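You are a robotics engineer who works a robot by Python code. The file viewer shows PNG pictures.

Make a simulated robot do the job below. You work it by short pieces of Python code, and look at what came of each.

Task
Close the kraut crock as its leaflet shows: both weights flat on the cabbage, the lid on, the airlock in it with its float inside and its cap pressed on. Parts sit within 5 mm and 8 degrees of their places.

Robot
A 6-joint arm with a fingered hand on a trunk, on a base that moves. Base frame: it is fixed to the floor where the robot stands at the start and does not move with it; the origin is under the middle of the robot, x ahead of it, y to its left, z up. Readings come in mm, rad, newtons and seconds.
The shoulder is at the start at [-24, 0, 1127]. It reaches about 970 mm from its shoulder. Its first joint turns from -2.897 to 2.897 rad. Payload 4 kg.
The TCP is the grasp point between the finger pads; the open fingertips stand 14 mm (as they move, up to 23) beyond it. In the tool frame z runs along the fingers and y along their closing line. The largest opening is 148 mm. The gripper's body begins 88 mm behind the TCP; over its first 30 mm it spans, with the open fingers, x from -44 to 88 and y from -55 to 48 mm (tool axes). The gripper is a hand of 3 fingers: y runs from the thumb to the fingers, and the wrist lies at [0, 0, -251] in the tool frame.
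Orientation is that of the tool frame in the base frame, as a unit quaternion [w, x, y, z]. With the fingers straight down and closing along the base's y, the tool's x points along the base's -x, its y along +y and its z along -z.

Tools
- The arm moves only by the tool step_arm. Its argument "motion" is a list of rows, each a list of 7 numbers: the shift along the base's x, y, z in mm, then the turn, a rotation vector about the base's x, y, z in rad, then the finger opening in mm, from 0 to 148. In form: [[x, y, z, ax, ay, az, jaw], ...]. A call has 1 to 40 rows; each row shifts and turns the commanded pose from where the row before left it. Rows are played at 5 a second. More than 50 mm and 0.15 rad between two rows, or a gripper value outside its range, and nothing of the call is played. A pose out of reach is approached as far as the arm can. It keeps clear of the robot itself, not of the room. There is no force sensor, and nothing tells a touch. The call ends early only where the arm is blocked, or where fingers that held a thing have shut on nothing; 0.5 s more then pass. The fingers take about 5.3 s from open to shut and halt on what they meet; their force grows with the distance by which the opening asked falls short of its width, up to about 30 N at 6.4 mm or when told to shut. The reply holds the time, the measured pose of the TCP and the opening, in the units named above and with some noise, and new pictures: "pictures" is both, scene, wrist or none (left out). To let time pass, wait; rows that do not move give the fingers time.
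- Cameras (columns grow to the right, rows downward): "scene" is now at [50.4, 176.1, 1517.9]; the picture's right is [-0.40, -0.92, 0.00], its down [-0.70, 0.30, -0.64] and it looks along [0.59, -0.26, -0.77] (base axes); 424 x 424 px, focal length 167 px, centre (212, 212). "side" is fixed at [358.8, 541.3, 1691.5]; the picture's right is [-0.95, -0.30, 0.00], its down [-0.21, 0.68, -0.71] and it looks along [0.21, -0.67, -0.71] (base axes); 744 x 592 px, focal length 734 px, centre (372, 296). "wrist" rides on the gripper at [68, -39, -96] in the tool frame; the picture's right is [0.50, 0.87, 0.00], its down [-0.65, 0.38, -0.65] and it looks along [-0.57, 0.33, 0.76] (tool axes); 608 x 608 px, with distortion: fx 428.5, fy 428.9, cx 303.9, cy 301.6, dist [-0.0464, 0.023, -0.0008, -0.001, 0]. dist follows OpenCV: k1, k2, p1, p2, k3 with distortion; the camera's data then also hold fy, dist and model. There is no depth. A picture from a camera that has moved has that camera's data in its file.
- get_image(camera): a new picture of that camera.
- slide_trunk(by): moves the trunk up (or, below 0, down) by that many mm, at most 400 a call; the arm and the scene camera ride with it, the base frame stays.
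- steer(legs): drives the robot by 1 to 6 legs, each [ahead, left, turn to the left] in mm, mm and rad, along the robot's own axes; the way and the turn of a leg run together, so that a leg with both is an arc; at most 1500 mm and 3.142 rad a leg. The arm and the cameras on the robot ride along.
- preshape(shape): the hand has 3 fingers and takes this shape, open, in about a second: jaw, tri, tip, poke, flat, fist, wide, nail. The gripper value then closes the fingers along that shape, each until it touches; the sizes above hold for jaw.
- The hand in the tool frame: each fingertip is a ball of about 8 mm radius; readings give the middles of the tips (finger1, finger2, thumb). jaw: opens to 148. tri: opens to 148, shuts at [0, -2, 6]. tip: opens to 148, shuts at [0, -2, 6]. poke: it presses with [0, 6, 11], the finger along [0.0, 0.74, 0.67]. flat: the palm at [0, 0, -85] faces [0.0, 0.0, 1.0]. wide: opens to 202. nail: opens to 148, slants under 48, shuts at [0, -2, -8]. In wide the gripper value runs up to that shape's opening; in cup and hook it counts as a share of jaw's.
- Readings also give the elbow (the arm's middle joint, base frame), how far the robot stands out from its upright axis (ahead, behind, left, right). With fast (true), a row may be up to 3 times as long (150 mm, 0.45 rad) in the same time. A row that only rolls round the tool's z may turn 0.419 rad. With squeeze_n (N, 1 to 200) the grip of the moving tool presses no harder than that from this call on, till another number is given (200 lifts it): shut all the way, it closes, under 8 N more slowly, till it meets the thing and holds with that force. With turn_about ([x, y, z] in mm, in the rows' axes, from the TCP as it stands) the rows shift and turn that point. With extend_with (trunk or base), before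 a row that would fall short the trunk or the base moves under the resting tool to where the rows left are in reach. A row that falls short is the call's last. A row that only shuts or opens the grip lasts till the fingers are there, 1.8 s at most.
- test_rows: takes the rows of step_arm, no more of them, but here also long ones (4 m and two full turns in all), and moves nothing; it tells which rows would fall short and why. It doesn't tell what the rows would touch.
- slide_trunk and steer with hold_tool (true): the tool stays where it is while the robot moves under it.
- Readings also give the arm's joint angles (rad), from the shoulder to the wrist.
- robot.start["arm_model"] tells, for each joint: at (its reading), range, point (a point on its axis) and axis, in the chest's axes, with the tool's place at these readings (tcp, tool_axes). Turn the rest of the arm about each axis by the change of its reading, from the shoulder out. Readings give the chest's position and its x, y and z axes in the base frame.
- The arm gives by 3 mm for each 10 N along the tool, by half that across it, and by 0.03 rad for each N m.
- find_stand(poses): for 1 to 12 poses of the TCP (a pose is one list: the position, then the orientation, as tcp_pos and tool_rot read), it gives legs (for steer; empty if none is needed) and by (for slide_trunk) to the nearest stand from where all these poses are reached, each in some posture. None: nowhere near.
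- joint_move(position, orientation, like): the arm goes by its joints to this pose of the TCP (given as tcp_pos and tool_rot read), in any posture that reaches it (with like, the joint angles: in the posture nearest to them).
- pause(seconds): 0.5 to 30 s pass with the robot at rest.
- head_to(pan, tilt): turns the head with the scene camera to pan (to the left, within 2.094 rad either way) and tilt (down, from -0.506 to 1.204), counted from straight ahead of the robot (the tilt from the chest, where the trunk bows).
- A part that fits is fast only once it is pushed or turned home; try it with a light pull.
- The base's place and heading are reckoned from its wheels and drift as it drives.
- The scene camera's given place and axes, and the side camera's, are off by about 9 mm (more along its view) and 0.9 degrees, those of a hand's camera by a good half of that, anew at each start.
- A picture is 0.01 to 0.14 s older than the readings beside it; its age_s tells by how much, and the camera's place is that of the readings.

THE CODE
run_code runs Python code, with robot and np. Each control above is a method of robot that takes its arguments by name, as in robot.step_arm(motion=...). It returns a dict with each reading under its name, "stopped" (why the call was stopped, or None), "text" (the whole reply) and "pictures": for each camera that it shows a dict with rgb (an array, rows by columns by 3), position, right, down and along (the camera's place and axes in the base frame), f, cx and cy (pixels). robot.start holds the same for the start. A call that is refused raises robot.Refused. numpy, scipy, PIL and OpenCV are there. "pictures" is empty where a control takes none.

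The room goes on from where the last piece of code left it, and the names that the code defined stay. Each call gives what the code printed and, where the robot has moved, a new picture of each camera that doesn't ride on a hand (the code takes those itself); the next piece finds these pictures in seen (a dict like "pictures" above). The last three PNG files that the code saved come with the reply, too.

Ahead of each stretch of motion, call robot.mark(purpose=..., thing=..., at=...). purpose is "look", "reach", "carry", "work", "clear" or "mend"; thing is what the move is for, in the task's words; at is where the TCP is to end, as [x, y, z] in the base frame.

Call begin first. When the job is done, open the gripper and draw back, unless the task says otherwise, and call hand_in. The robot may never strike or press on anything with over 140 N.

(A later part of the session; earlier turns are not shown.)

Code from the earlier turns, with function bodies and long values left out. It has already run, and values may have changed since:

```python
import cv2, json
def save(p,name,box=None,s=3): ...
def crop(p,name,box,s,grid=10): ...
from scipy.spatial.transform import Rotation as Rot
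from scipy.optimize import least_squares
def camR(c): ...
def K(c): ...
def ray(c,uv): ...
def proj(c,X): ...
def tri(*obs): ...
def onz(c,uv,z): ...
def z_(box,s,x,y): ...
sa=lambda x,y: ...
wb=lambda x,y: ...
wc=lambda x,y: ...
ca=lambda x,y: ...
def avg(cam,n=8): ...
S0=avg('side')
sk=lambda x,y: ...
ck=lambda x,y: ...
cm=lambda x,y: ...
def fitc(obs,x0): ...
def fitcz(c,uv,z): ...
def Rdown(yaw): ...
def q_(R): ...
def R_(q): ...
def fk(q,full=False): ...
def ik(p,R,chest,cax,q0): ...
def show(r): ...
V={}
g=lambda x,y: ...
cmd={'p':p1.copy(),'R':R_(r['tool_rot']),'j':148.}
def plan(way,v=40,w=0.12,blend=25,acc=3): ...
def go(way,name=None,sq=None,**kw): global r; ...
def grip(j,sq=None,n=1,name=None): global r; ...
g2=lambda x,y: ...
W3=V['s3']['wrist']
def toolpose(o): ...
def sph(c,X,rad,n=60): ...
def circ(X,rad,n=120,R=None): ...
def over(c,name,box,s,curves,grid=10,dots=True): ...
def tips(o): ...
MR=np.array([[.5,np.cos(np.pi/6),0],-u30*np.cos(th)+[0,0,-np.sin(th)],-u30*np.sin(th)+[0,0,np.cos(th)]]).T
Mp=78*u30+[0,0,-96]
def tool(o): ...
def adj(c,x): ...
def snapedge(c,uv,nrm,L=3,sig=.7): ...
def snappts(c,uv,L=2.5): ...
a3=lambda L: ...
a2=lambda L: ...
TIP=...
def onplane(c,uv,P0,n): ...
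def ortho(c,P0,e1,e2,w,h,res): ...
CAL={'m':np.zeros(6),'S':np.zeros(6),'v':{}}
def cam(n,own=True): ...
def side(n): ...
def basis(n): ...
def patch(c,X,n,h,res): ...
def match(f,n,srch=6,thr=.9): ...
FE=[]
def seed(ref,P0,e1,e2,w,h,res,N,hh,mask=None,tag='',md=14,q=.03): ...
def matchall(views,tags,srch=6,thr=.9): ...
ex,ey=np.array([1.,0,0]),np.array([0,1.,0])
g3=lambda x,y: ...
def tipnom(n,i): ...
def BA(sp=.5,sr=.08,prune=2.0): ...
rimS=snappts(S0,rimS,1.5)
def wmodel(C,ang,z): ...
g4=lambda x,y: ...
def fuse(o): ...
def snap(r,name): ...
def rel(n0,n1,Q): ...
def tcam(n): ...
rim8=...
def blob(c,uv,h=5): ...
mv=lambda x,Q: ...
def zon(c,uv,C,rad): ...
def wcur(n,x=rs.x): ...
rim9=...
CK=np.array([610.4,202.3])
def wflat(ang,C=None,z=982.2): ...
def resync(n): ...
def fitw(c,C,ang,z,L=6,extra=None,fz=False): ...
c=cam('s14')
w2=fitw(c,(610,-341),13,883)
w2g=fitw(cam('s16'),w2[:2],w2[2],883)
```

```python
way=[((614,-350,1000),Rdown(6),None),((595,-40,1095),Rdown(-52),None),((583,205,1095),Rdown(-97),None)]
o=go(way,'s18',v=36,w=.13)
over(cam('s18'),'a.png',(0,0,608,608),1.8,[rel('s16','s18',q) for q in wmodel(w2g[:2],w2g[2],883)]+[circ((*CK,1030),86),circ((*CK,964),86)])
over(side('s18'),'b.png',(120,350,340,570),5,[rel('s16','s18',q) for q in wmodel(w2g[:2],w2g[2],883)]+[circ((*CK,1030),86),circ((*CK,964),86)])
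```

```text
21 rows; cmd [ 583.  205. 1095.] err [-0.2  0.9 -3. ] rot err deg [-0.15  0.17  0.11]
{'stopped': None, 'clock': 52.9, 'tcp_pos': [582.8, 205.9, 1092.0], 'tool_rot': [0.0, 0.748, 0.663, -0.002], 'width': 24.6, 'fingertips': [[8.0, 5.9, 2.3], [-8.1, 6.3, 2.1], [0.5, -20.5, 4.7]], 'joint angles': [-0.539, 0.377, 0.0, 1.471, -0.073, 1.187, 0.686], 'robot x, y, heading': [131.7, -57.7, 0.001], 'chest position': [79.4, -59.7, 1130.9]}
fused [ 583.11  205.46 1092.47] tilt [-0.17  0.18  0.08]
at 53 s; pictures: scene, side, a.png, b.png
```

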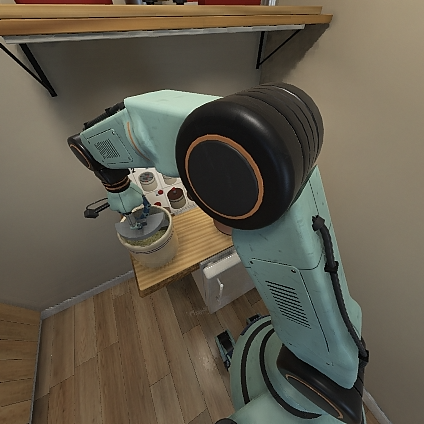

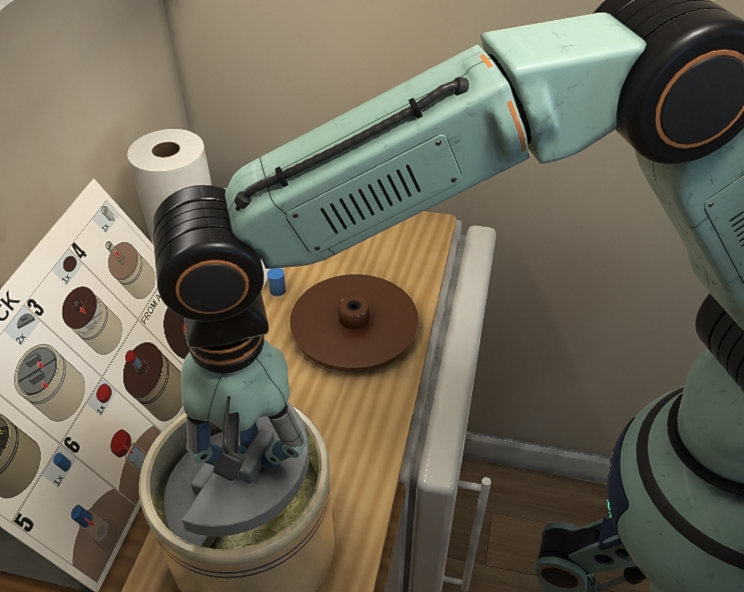

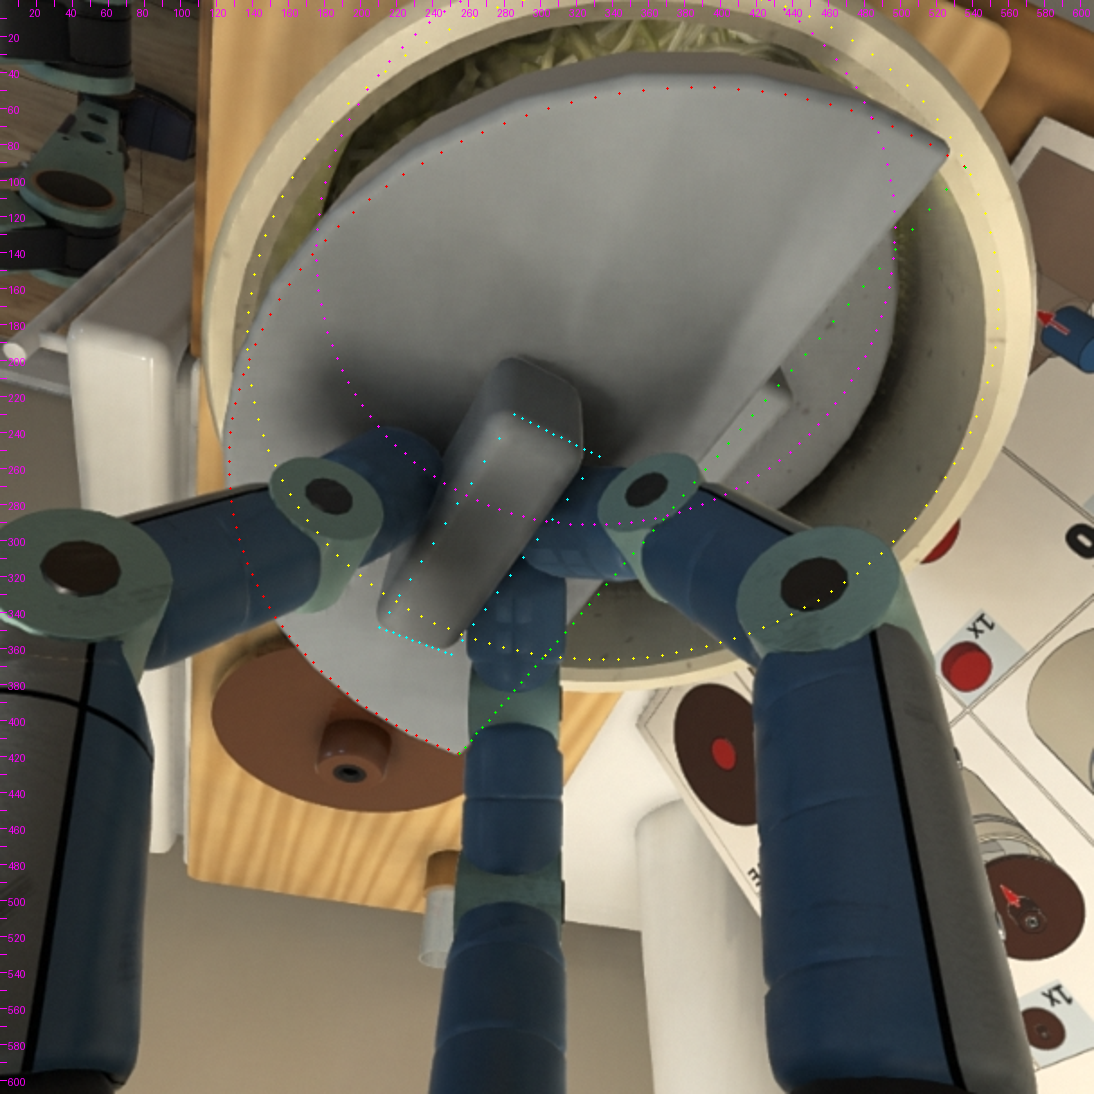

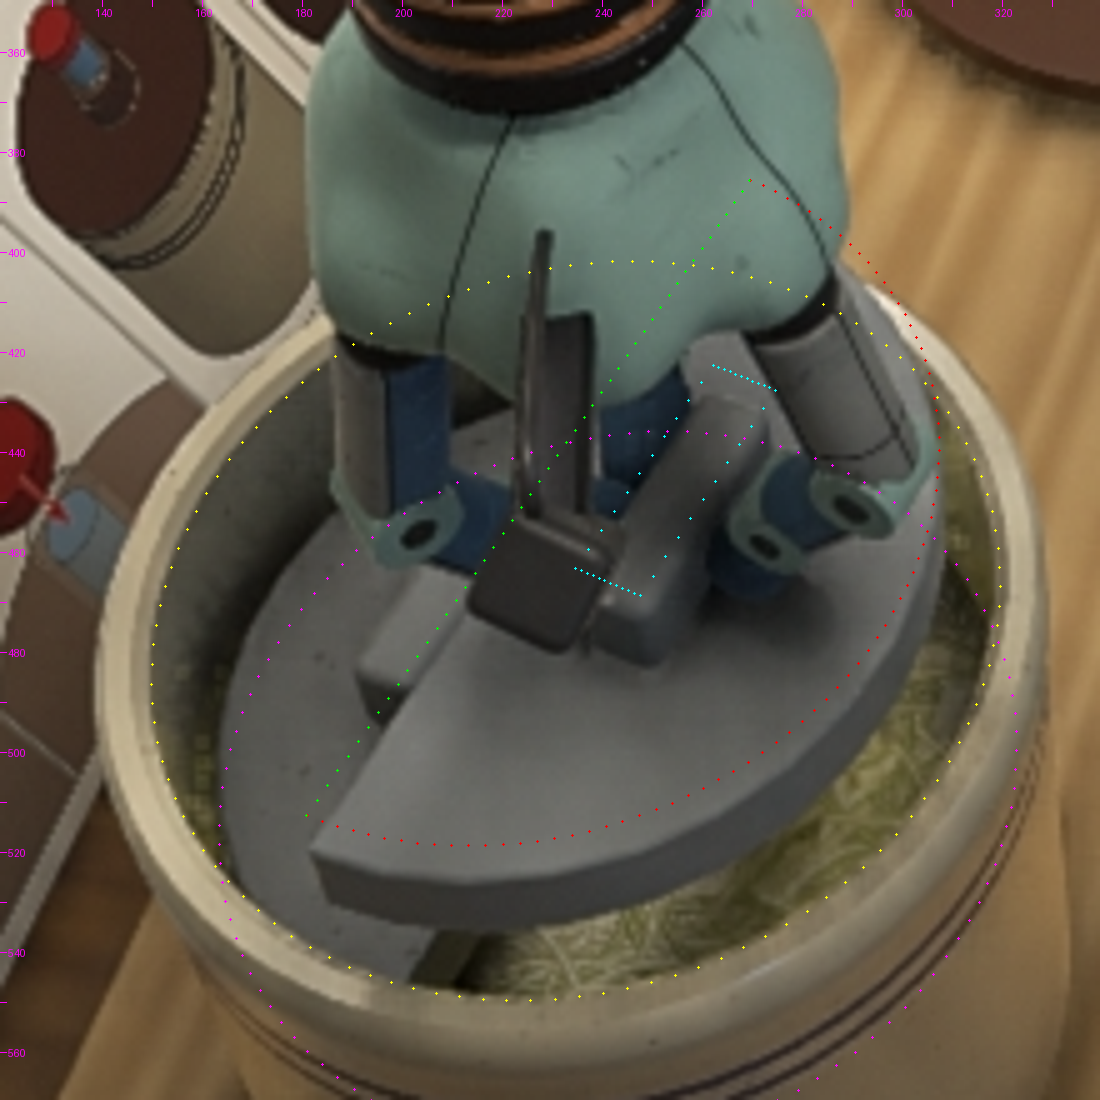

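```python
CI={}
def cobs(name,n,pix,L=3,f=g4):
    c=S0 if n=='S' else V[n]['wrist']
    CI[name]['obs'][n]=np.vstack([snappts(c,[f(*p) for p in l],L) for l in pix])
def autoc(c,p,angs,L=3,step=4,thr=5):
    o=[]
    for a0,a1 in angs:
        t=np.radians(np.arange(a0,a1+.1,step));u=proj(c,np.array(p[:3])+p[3]*np.c_[np.cos(t),np.sin(t),0*t])
        tt=np.gradient(u,axis=0);tt/=np.linalg.norm(tt,axis=1)[:,None];e,st=snapedge(c,u,np.c_[-tt[:,1],tt[:,0]],L)
        o.append(e[(st>thr)&(u.min(1)>3)&(u.max(1)<c['rgb'].shape[1]-3)&(np.linalg.norm(e-u,axis=1)<L-.15)])
    return np.vstack(o)
CI['rim']={'p':np.array([*CK,1030,86.]),'obs':{'S':rimS,'s9':rim9,'s8':rim8[8:]}}
cobs('rim','s13',[[(212,430),(213,320),(245,225),(310,128),(400,55),(490,10)],[(800,15),(890,62),(970,140),(1025,235),(1045,330),(1035,430),(995,515)],[(820,672),(740,708),(650,724),(570,725)],[(455,703),(370,660),(290,593)]])
cobs('rim','s18',[[(247,350),(272,245),(330,148),(410,75),(500,30)],[(780,28),(850,75)],[(935,180),(972,255),(986,340),(975,425),(935,505),(900,545)],[(730,647),(660,664),(575,667)]])
def BA2(sp=.6,sr=.08,prune=1.5,quiet=False):
  for it in range(3):
    Fs=[f for f in FE if len(f['obs'])>=2];Cs=list(CI.values());vs=sorted({n for f in Fs+Cs for n in f['obs']}-{'S'},key=lambda s:int(s[1:]))
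    ob={n:([i for i,f in enumerate(Fs) if n in f['obs']],np.array([f['obs'][n] for f in Fs if n in f['obs']])) for n in vs+['S']};ob={n:v for n,v in ob.items() if v[0]}
    k1=13+6*len(vs);k0=k1+4*len(Cs)
    x0=np.r_[CAL['m'],CAL['S'],CAL.get('rt',8),np.concatenate([CAL['v'].get(n,np.zeros(6)) for n in vs]),np.concatenate([c['p'] for c in Cs]),np.concatenate([f['X'] for f in Fs])]
    cm0=dict(W3);cm0['position']=Mp;cm0['right'],cm0['down'],cm0['along']=MR.T
    def fun(x,parts=False):
        CAL['m']=x[:6];CAL['S']=x[6:12];CAL['rt']=x[12]
        for i,n in enumerate(vs):CAL['v'][n]=x[13+6*i:19+6*i]
        cs={n:cam(n) for n in vs+['S']}
        X=x[k0:].reshape(-1,3);o=[(proj(cs[n],X[ob[n][0]])-ob[n][1]).ravel()/.35 for n in ob];oc={}
        for (nm,c),p in zip(CI.items(),x[k1:k0].reshape(-1,4)):
            c['p']=p
            for n,uv in c['obs'].items():
                Q=onz(cs[n],uv,p[2]);oc[nm,n]=(np.linalg.norm(Q[:,:2]-p[:2],axis=1)-p[3])*cs[n]['f']/np.linalg.norm(Q-cs[n]['position'],axis=1)/(.7*max(1,np.sqrt(len(uv)/15)))
        ct=adj(cm0,x[:6]);tp=np.concatenate([np.linalg.norm(np.cross(tipnom(n,i)-ct['position'],ray(ct,uv)),axis=1)-x[12] for n,i,uv in TIP])
        pr=np.r_[x[:3]/5,x[3:6]/.5,x[6:9]/12,x[9:12]/1,(x[12]-8)/.3,(x[13:k1].reshape(-1,6)/([sp]*3+[sr]*3)).ravel()]
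        if parts:return o,tp,oc
        o=np.concatenate(o+list(oc.values()));o=np.sign(o)*np.sqrt(8*(np.sqrt(1+o*o/4)-1))
        return np.r_[o,tp/.4,pr]
    x=x0.copy();rowf=np.concatenate([np.repeat(ob[n][0],2) for n in ob]);no=len(rowf)
    for gn in range(10):
        f0=fun(x);Jm=np.zeros((len(f0),len(x)))
        for k in range(k0):
            d=x.copy();d[k]+=1e-4;Jm[:,k]=(fun(d)-f0)/1e-4
        for a in range(3):
            d=x.copy();d[k0+a::3]+=1e-4;Jm[np.arange(no),k0+3*rowf+a]=((fun(d)-f0)/1e-4)[:no]
        Hh=Jm.T@Jm+1e-6*np.eye(len(x));dx=-np.linalg.solve(Hh,Jm.T@f0);st=1
        while st>.01 and (fun(x+st*dx)**2).sum()>(f0**2).sum():st/=2
        x=x+st*dx
        if np.abs(st*dx[:k0]).max()<1e-2:break
    o,tp,oc=fun(x,True)
    for f,X in zip(Fs,x[k0:].reshape(-1,3)):
        if np.linalg.norm(f['X']-X)<25:f['X']=X
    bad=0
    for n,e in zip(ob,o):
        e=np.linalg.norm(e.reshape(-1,2),axis=1)*.35
        for i,ee in zip(ob[n][0],e):
            if ee>prune and n!=Fs[i]['ref']:Fs[i]['obs'].pop(n);bad+=1
    if not bad:break
  sd=np.sqrt(np.diag(np.linalg.inv(Hh)))
  print('mount',CAL['m'],'+-',sd[:6],'\nside',CAL['S'],'+-',sd[6:12],'rt',x[12],'tip rms',tp.std())
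  E=dict(zip(ob,o))
  if not quiet:
    for n in vs:print(n,len(E.get(n,[]))//2,round(np.std(E.get(n,0))*.35,2),'base shift',camR(cam(n))@CAL['v'][n][:3],camR(cam(n))@CAL['v'][n][3:])
  for nm,c in CI.items():print(nm,c['p'],{n:round(float(np.std(oc[nm,n])),1) for n in c['obs']})
FE[:]=[f for f in FE if f['tag']not in('w2',)]
for f in FE:
    if f['tag']=='w1':f['obs']={k:v for k,v in f['obs'].items() if k in('s2','s3')}
m=np.zeros((320,160),np.uint8);cv2.ellipse(m,(170,160),(145,140),0,90,270,255,-1);m[:,120:]=0
seed('s13',np.array([525,122,967.]),ex,ey,80,160,.5,40,12,mask=m,tag='cab',md=14,q=.05)
matchall(['S','s9','s12','s8'],['cab'],4,.8);matchall(['s16','s17','s18'],['leaf'],7,.86)
import time;t0=time.time();BA2();print(time.time()-t0)
```

```text
S 2; s9 23; s12 11; s8 4; 
s16 2; s17 2; s18 10; 
mount [ 7.35 -4.76 -4.48  0.09  0.01  0.06] +- [0.18 0.22 0.43 0.07 0.06 0.06] 
side [ 5.62  3.75 -0.37 -0.06 -0.16  0.13] +- [1.57 1.3  1.3  0.07 0.1  0.08] rt 8.444149738983487 tip rms 0.4243981024788906
s1 55 0.2 base shift [ 0.47  0.46 -0.14] [ 0.05  0.02 -0.02]
s2 62 0.12 base shift [ 0.   -0.05 -0.18] [0.   0.05 0.01]
s3 24 0.12 base shift [-0.43  0.08 -0.31] [0.01 0.04 0.03]
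s4 4 0.43 base shift [-0.94  0.09 -0.08] [-0.    0.03  0.03]
s7 7 0.25 base shift [-0.15  0.15 -0.51] [0.01 0.05 0.02]
s8 6 0.11 base shift [ 0.36 -0.8   0.25] [-0.05 -0.04 -0.05]
s9 23 0.17 base shift [-0.04 -0.74  0.18] [ 0.09 -0.07  0.01]
s12 11 0.16 base shift [ 0.54 -0.58  0.33] [-0.   -0.01  0.01]
s13 25 0.27 base shift [ 0.17 -0.65  0.22] [ 0.03 -0.01 -0.08]
s14 5 0.18 base shift [ 0.09 -0.15  0.14] [-0.   -0.02  0.02]
s16 2 0.37 base shift [-0.23  0.21 -0.09] [0.   0.01 0.04]
s17 2 0.2 base shift [0.18 0.04 0.48] [ 0.05 -0.05 -0.01]
s18 10 0.18 base shift [-0.01  1.96 -0.27] [0.11 0.   0.09]
rim [ 610.64  201.03 1031.12   85.84] {'S': 0.5, 's9': 1.3, 's8': 0.7, 's13': 1.8, 's18': 3.2}
1.645643949508667
at 53 s; pictures: none, as the robot has not moved
```

```python
c=cam('s18');cs=side('s18');rp=CI['rim']['p'];CK=rp[:2].copy()
Q=onz(c,CI['rim']['obs']['s18'],rp[2])[:,:2]-rp[:2];print(np.linalg.norm(Q,axis=1)-rp[3])
sb=lambda x,y:z_((120,350),5,x,y)
arcW=np.vstack([snappts(c,[g4(*p) for p in l],3) for l in([(280,632),(340,690),(410,735),(450,750)],[(224,450),(235,375),(270,295),(375,187),(480,125),(600,83),(720,75),(840,95),(925,132)])])
chW=snappts(c,[g4(*p) for p in[(935,170),(890,225),(850,274),(790,348),(720,433)]],4)
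arcS=snappts(cs,[sb(*p) for p in[(340,859),(400,875),(470,882),(560,873),(650,845),(740,800),(820,730),(880,650),(925,555)]],2)
chS=snappts(cs,[sb(*p) for p in[(325,825),(355,778),(385,730),(415,683),(450,630)]],2)
piv=tool(V['s18'])[0]+camR(c)@CAL['v']['s18'][:3]
C0w=rel('s16','s18',[*w2g[:2],883]);R0w=tool(V['s18'])[1]*tool(V['s16'])[1].inv()*Rot.from_euler('z',w2g[2],degrees=True)
def fw(x,parts=False):
    R=Rot.from_rotvec(np.radians(x[3:]))*R0w;C=C0w+x[:3];o=[]
    for cc,k,e in((c,0,arcW),(c,1,chW),(cs,0,arcS),(cs,1,chS)):
        Q=R.inv().apply(onplane(cc,e,C,R.apply([0,0,1]))-C);o.append(np.linalg.norm(Q,axis=1)-80.5 if k==0 else Q[:,1]+3)
    return o if parts else np.r_[np.concatenate(o),x[3:5]*.1]
s=least_squares(fw,np.zeros(6),loss='soft_l1',f_scale=.4);print(s.x,*fw(s.x,True),sep='\n')
Rw=Rot.from_rotvec(np.radians(s.x[3:]))*R0w;Cw2=C0w+s.x[:3];print('centre',Cw2,Rw.as_euler('zyx',degrees=True),'normal',Rw.apply([0,0,1])*57.3,'TCP',piv,'crock',CK)
w1=fitw(side('s17'),CK,83.3,987.5,3);fitw(side('s14'),CK,83.3,987.5,3);fitw(cam('s13'),CK,83.3,987.5,3,extra=side('s14'),fz=True)
held=[Cw2+Rw.apply(q) for q in wmodel((0,0),0,0)]
over(c,'a.png',(0,0,608,608),1.8,held+[circ(rp[:3],rp[3])]+[np.vstack(wmodel(w1[:2],w1[2],w1[3]))])
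```

```text
[ 0.46 -1.22 -1.23  0.8   0.98  1.63 -0.88 -2.05 -0.53 -0.21  0.31  0.64  0.27  1.21 -0.13 -0.23]
[-1.18  3.22 -0.31 -1.09 -0.93  0.78]
[ 0.08 -0.1   0.11 -0.19  0.33  0.45  0.11 -0.51 -0.51 -0.24 -0.18 -0.21  0.43]
[0.33 0.27 0.14 0.06 0.31]
[-0.29 -0.06  0.46  0.19  0.42  0.16  0.14 -0.08 -0.42]
[-0.4  -0.82 -0.12 -0.55  1.57]
centre [ 613.35  204.96 1074.88] [-96.2   -1.2   -1.14] normal [-1.2   1.14 57.28] TCP [ 583.1   207.42 1092.19] crock [610.64 201.03]
weight [612.35 199.57  83.69 987.5 ] med res 0.11221329449465145 119
weight [612.36 199.57  83.7  987.5 ] med res 0.10890548617281581 119
weight [610.99 200.91  83.67 990.45] med res 0.27572798926753705 228
at 53 s; pictures: a.png
```

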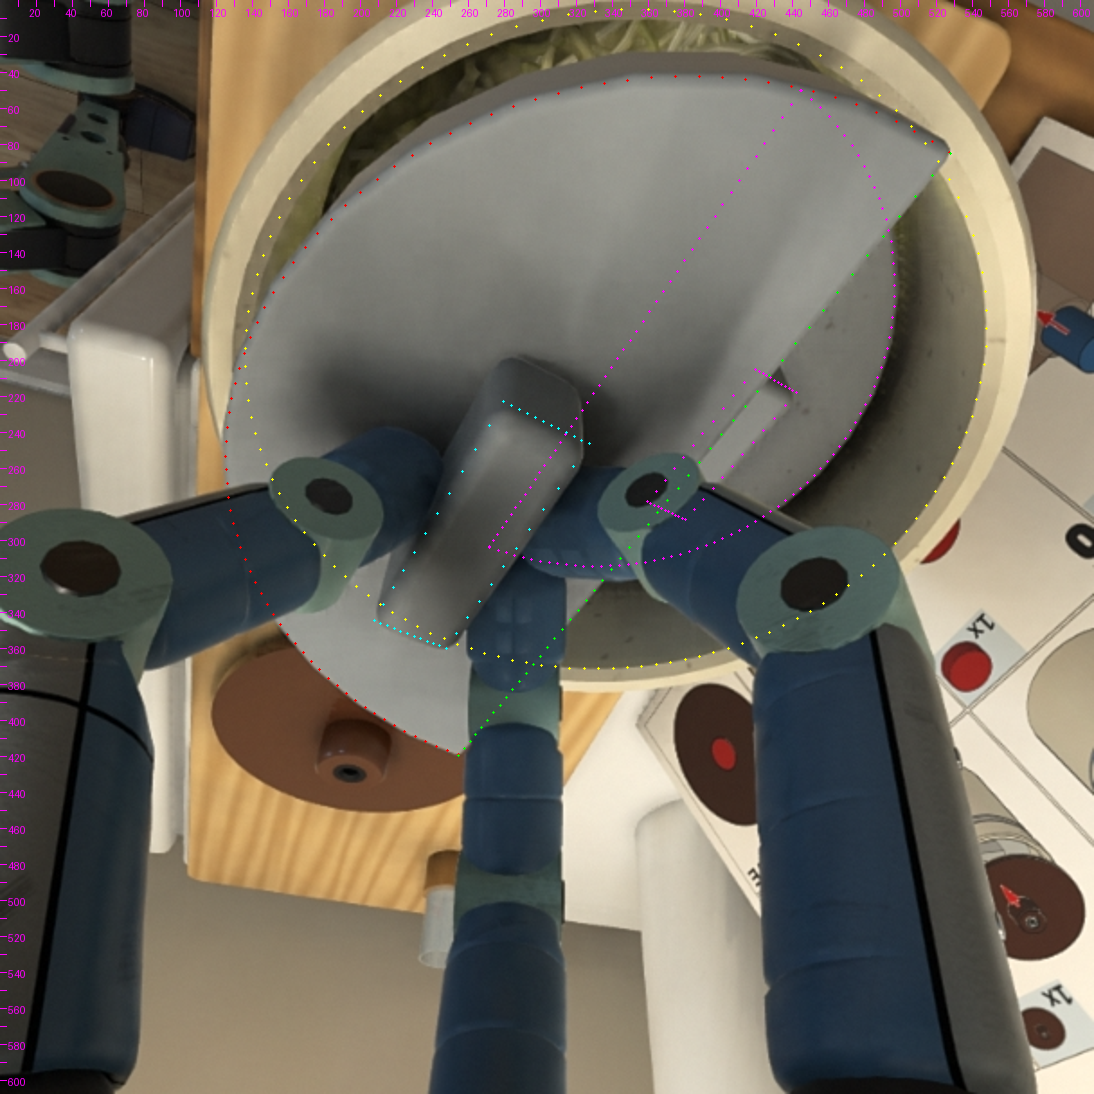

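```python
dR=Rot.from_rotvec(np.radians([1.1,1.2,-.1]));Rn=dR*cmd['R']
off=dR.apply(Cw2-piv);tx=cmd['p'][:2]+(np.array([610.0,201.1])-off[:2]-piv[:2]);print(tx)
o=go([((*tx,1080),Rn,None,8),((*tx,1033),None,None,16)],'s19',acc=2)
heldT=[tool(V['s18'])[1].inv().apply(q-piv) for q in held];CwT=tool(V['s18'])[1].inv().apply(Cw2-piv)
def tp(n):
    p,R=tool(V[n])
    if n in CAL['v']:
        c0=cam(n,False);c1=cam(n);D=camR(c1)@camR(c0).T;p=c1['position']+D@(p-c0['position']);R=Rot.from_matrix(D)*R
    return p,R
def fromT(n,Q):p,R=tp(n);return p+R.apply(Q)
matchall(['s19'],['leaf'],7,.86);BA2(quiet=True);rp=CI['rim']['p'];print(tp('s19')[0],fromT('s19',CwT))
over(cam('s19'),'a.png',(0,0,608,608),1.8,[fromT('s19',q) for q in heldT]+[circ(rp[:3],rp[3])]+[np.vstack(wmodel(w1[:2],w1[2],w1[3]))])
over(side('s19'),'b.png',(120,350,340,570),5,[fromT('s19',q) for q in heldT]+[circ(rp[:3],rp[3])]+[np.vstack(wmodel(w1[:2],w1[2],w1[3]))])
```

```text
[580.03 200.85]
7 rows; cmd [ 580.03  200.85 1033.  ] err [ 1.57  0.25 -1.9 ] rot err deg [ 0.18 -0.23  0.29]
{'stopped': None, 'clock': 54.9, 'tcp_pos': [581.6, 201.1, 1031.1], 'tool_rot': [-0.014, 0.748, 0.664, 0.001], 'width': 24.6, 'fingertips': [[8.0, 5.9, 2.3], [-7.7, 7.0, 1.9], [0.5, -20.5, 4.7]], 'joint angles': [-0.511, 0.428, 0.0, 1.574, -0.044, 1.033, 0.653], 'robot x, y, heading': [131.7, -57.7, 0.001], 'chest position': [79.4, -59.7, 1130.9]}
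fused [ 581.99  201.32 1030.65] tilt [ 0.16 -0.15  0.25]
s19 3; 
mount [ 7.35 -4.77 -4.7   0.08  0.02  0.06] +- [0.18 0.22 0.42 0.06 0.06 0.06] 
side [ 5.59  3.73 -0.05 -0.05 -0.14  0.16] +- [1.57 1.3  1.29 0.07 0.1  0.08] rt 8.429803606824343 tip rms 0.4472912020477468
rim [ 610.58  200.79 1031.35   85.81] {'S': 0.5, 's9': 1.3, 's8': 0.7, 's13': 1.8, 's18': 3.2}
[ 582.32  202.33 1030.21] [ 612.3   200.42 1012.38]
at 55 s; pictures: scene, side, a.png, b.png
```

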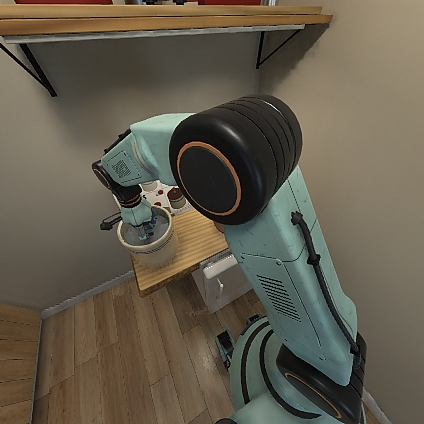

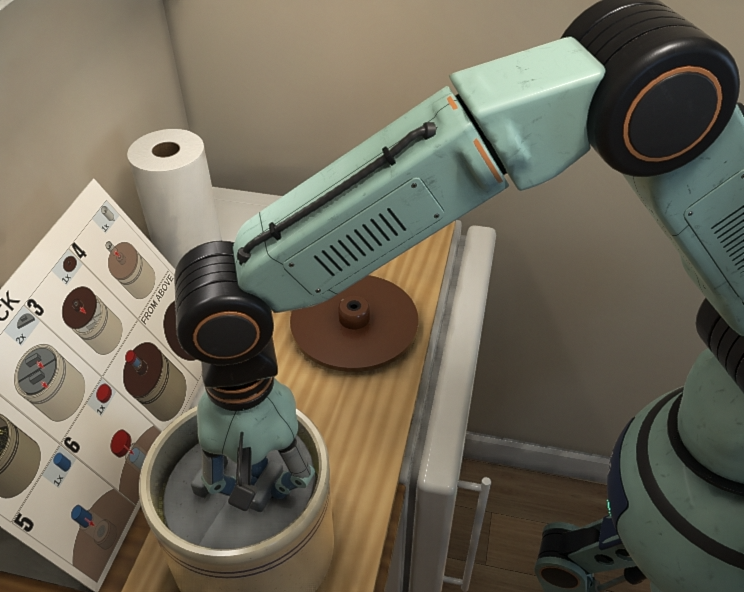

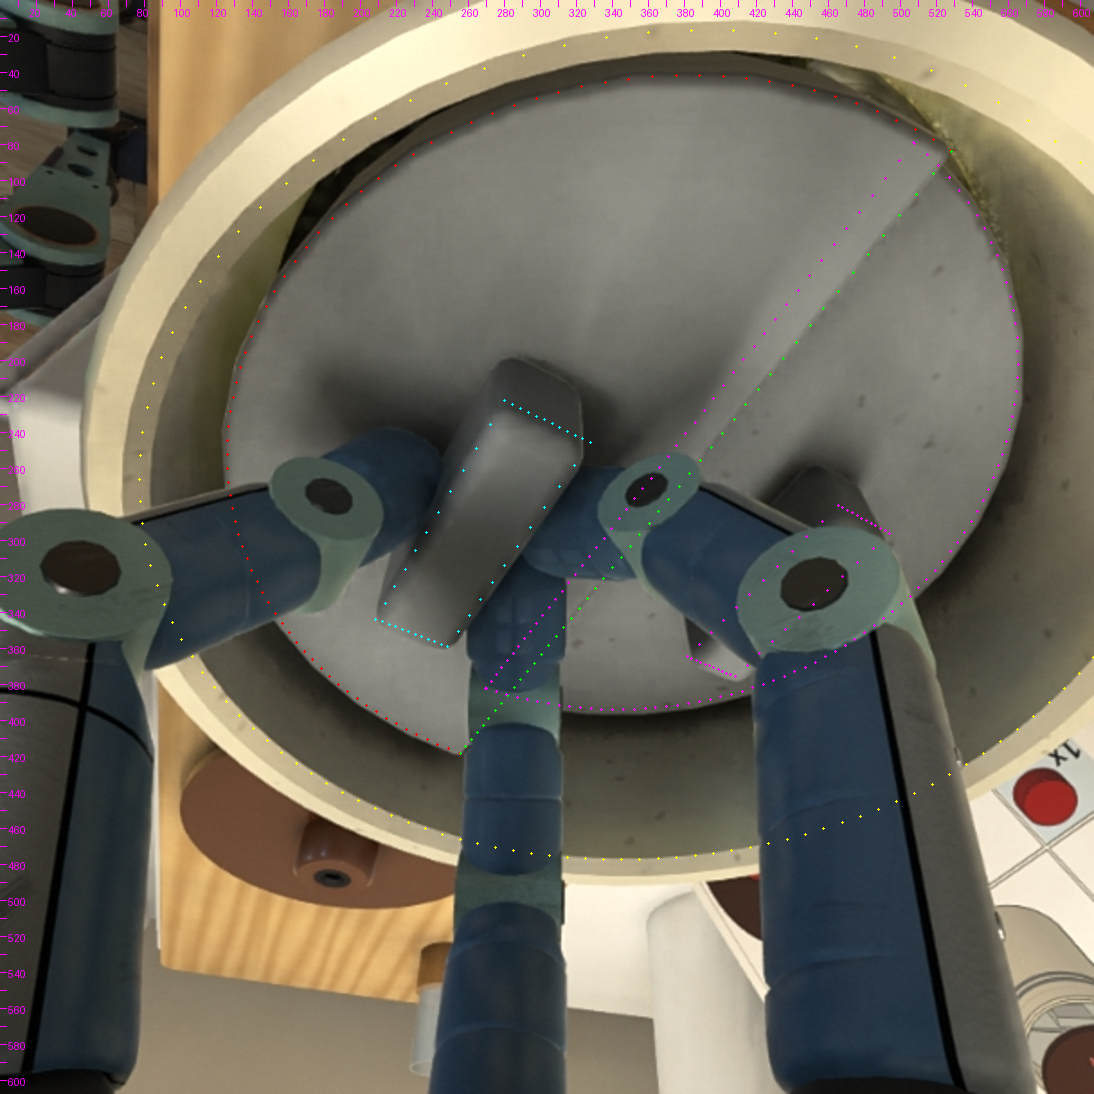

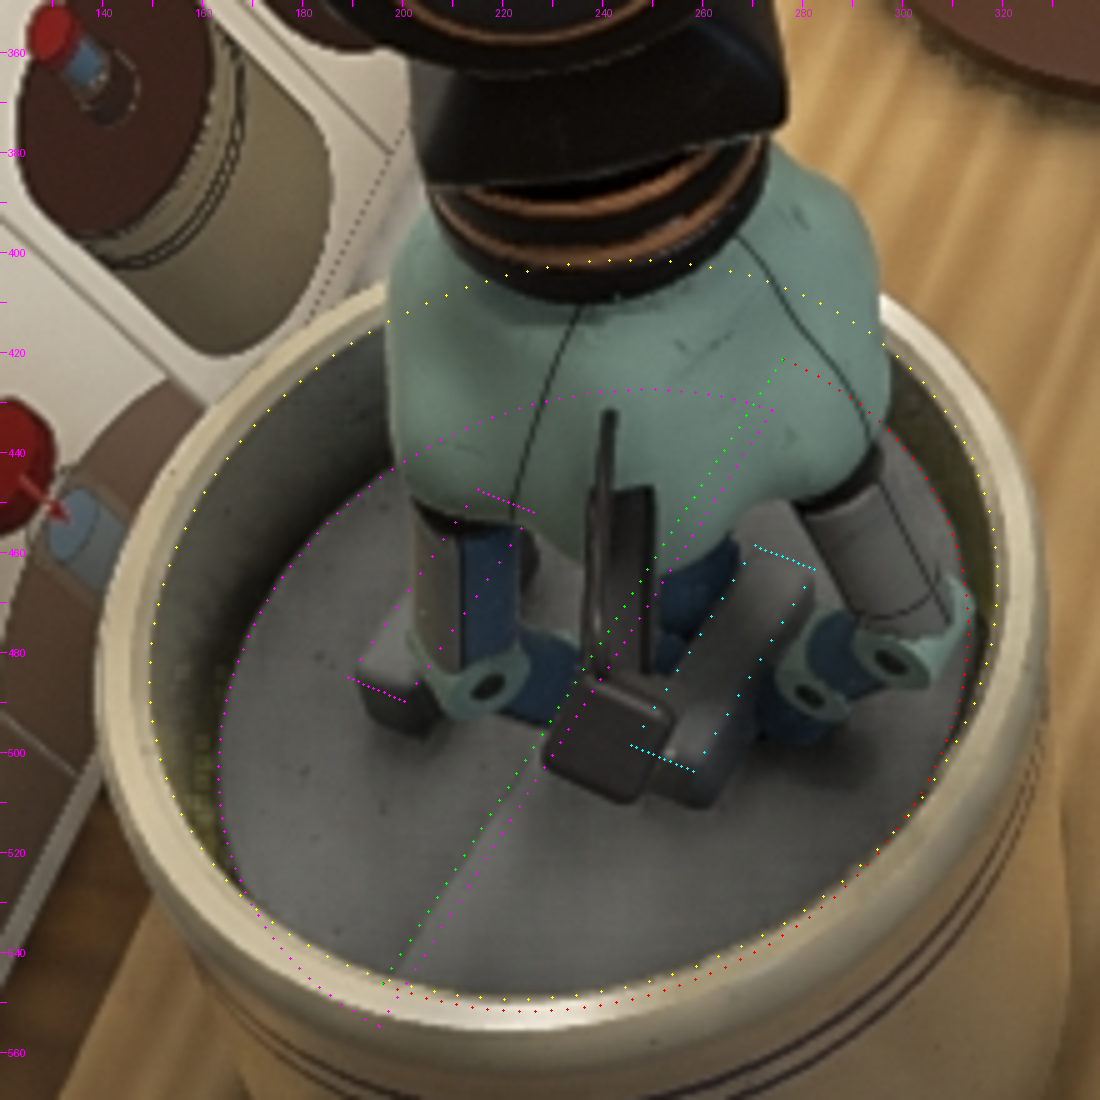

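```python
o=go([(cmd['p']+[-2,0,-4],None,None,4),(cmd['p']+[-2,0,-27],None,None,7)],'s20',acc=1.5)
over(cam('s20'),'a.png',(0,0,608,608),1.8,[fromT('s20',q) for q in heldT]+[circ(rp[:3],rp[3])]+[np.vstack(wmodel(w1[:2],w1[2],w1[3]))])
crop(side('s20'),'b.png',(120,350,340,570),5);print(fromT('s20',CwT))
```

```text
6 rows; cmd [ 578.03  200.85 1006.  ] err [ 0.57 -0.45  0.4 ] rot err deg [ 0.17 -0.39  0.29]
{'stopped': None, 'clock': 56.3, 'tcp_pos': [578.6, 200.4, 1006.4], 'tool_rot': [-0.013, 0.748, 0.664, 0.002], 'width': 24.9, 'fingertips': [[8.0, 5.9, 2.3], [-7.7, 7.0, 1.9], [0.5, -20.5, 4.7]], 'joint angles': [-0.511, 0.45, 0.0, 1.613, -0.044, 0.97, 0.656], 'robot x, y, heading': [131.7, -57.6, 0.001], 'chest position': [79.3, -59.8, 1131.0]}
fused [ 579.12  201.14 1006.11] tilt [ 0.14 -0.31  0.23]
[609.15 199.15 988.37]
at 56 s; pictures: scene, side, a.png, b.png
```

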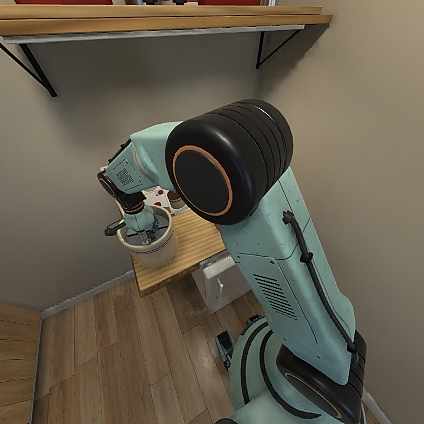

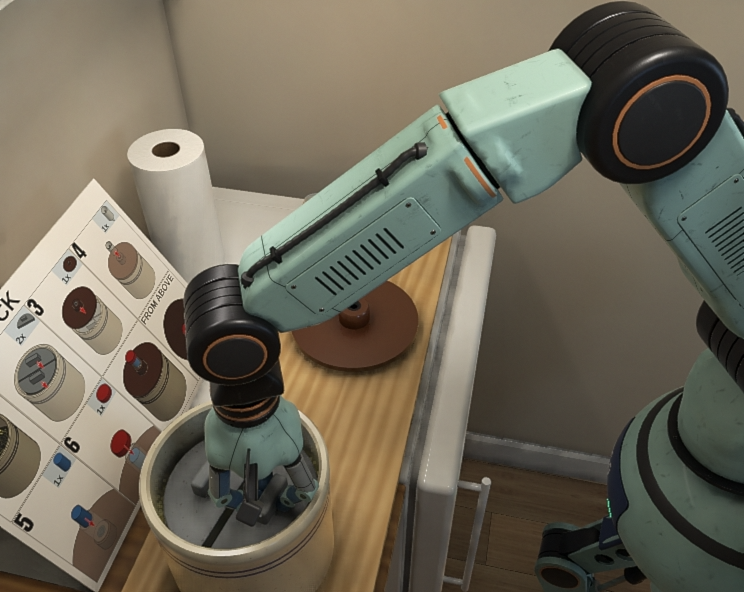

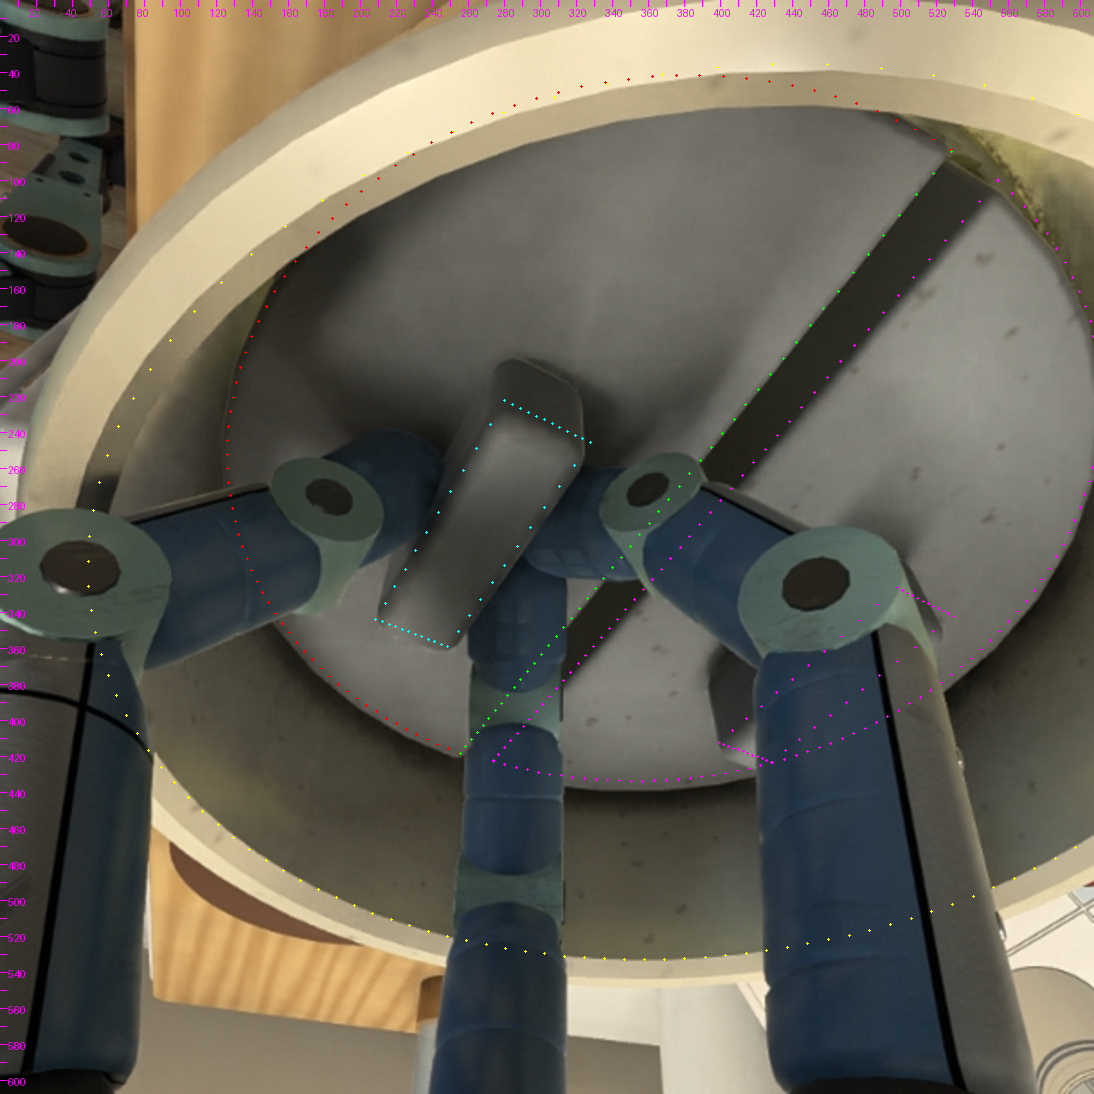

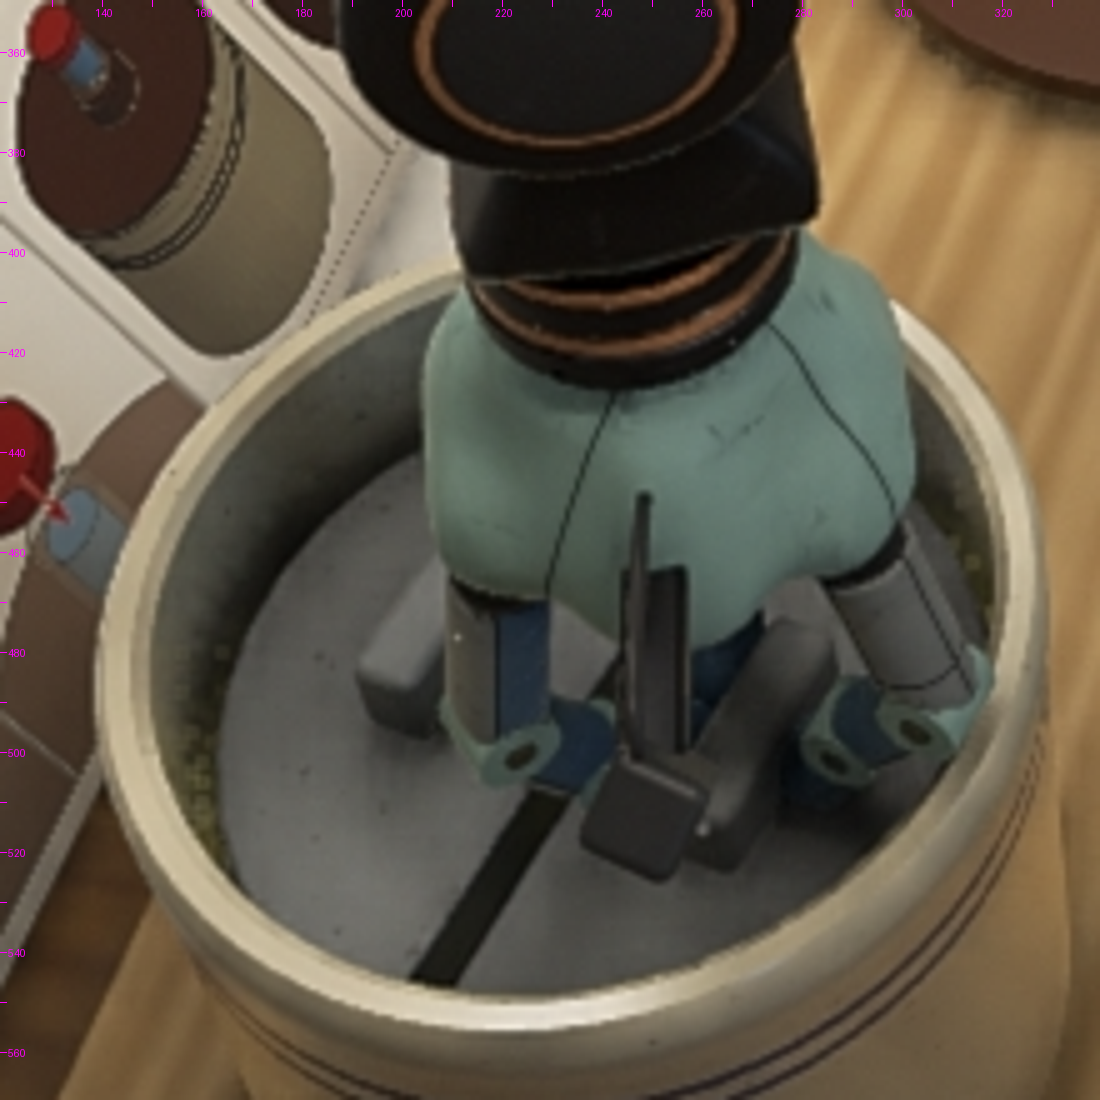

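```python
robot.mark(purpose='clear',thing='second weight',at=[583,200,1075])
grip(36)
o=go([(cmd['p']+[1,0,14],None,38,7),(cmd['p']+[5,0,70],None,44)],'s21',v=26,acc=1.5)
over(cam('s21'),'a.png',(0,0,608,608),1.8,[circ(rp[:3],rp[3])]+[np.vstack(wmodel(rp[:2],w1[2]+k,988)) for k in(0,180)])
crop(side('s21'),'b.png',(120,350,340,570),5)
```

```text
{'stopped': None, 'clock': 57.4, 'tcp_pos': [579.0, 201.0, 1005.8], 'tool_rot': [-0.015, 0.748, 0.663, -0.002], 'width': 35.0, 'fingertips': [[12.6, 8.6, 2.6], [-11.8, 10.3, 2.6], [0.1, -24.7, 4.0]], 'joint angles': [-0.51, 0.454, 0.0, 1.607, -0.042, 0.974, 0.653], 'robot x, y, heading': [131.7, -57.7, 0.001], 'chest position': [79.2, -59.9, 1130.9]}
6 rows; cmd [ 583.03  200.85 1076.  ] err [ 1.47  1.25 -1.1 ] rot err deg [ 0.03 -0.05  0.2 ]
{'stopped': None, 'clock': 59.1, 'tcp_pos': [584.5, 202.1, 1074.9], 'tool_rot': [-0.014, 0.748, 0.663, -0.001], 'width': 43.1, 'fingertips': [[26.2, 14.6, 5.5], [-24.9, 15.3, 6.3], [-0.4, -30.3, 5.6]], 'joint angles': [-0.515, 0.387, 0.0, 1.504, -0.04, 1.141, 0.651], 'robot x, y, heading': [131.7, -57.6, 0.001], 'chest position': [79.2, -59.8, 1130.9]}
fused [ 583.71  201.87 1074.17] tilt [ 0.09 -0.05  0.15]
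at 59 s; pictures: scene, side, a.png, b.png
```

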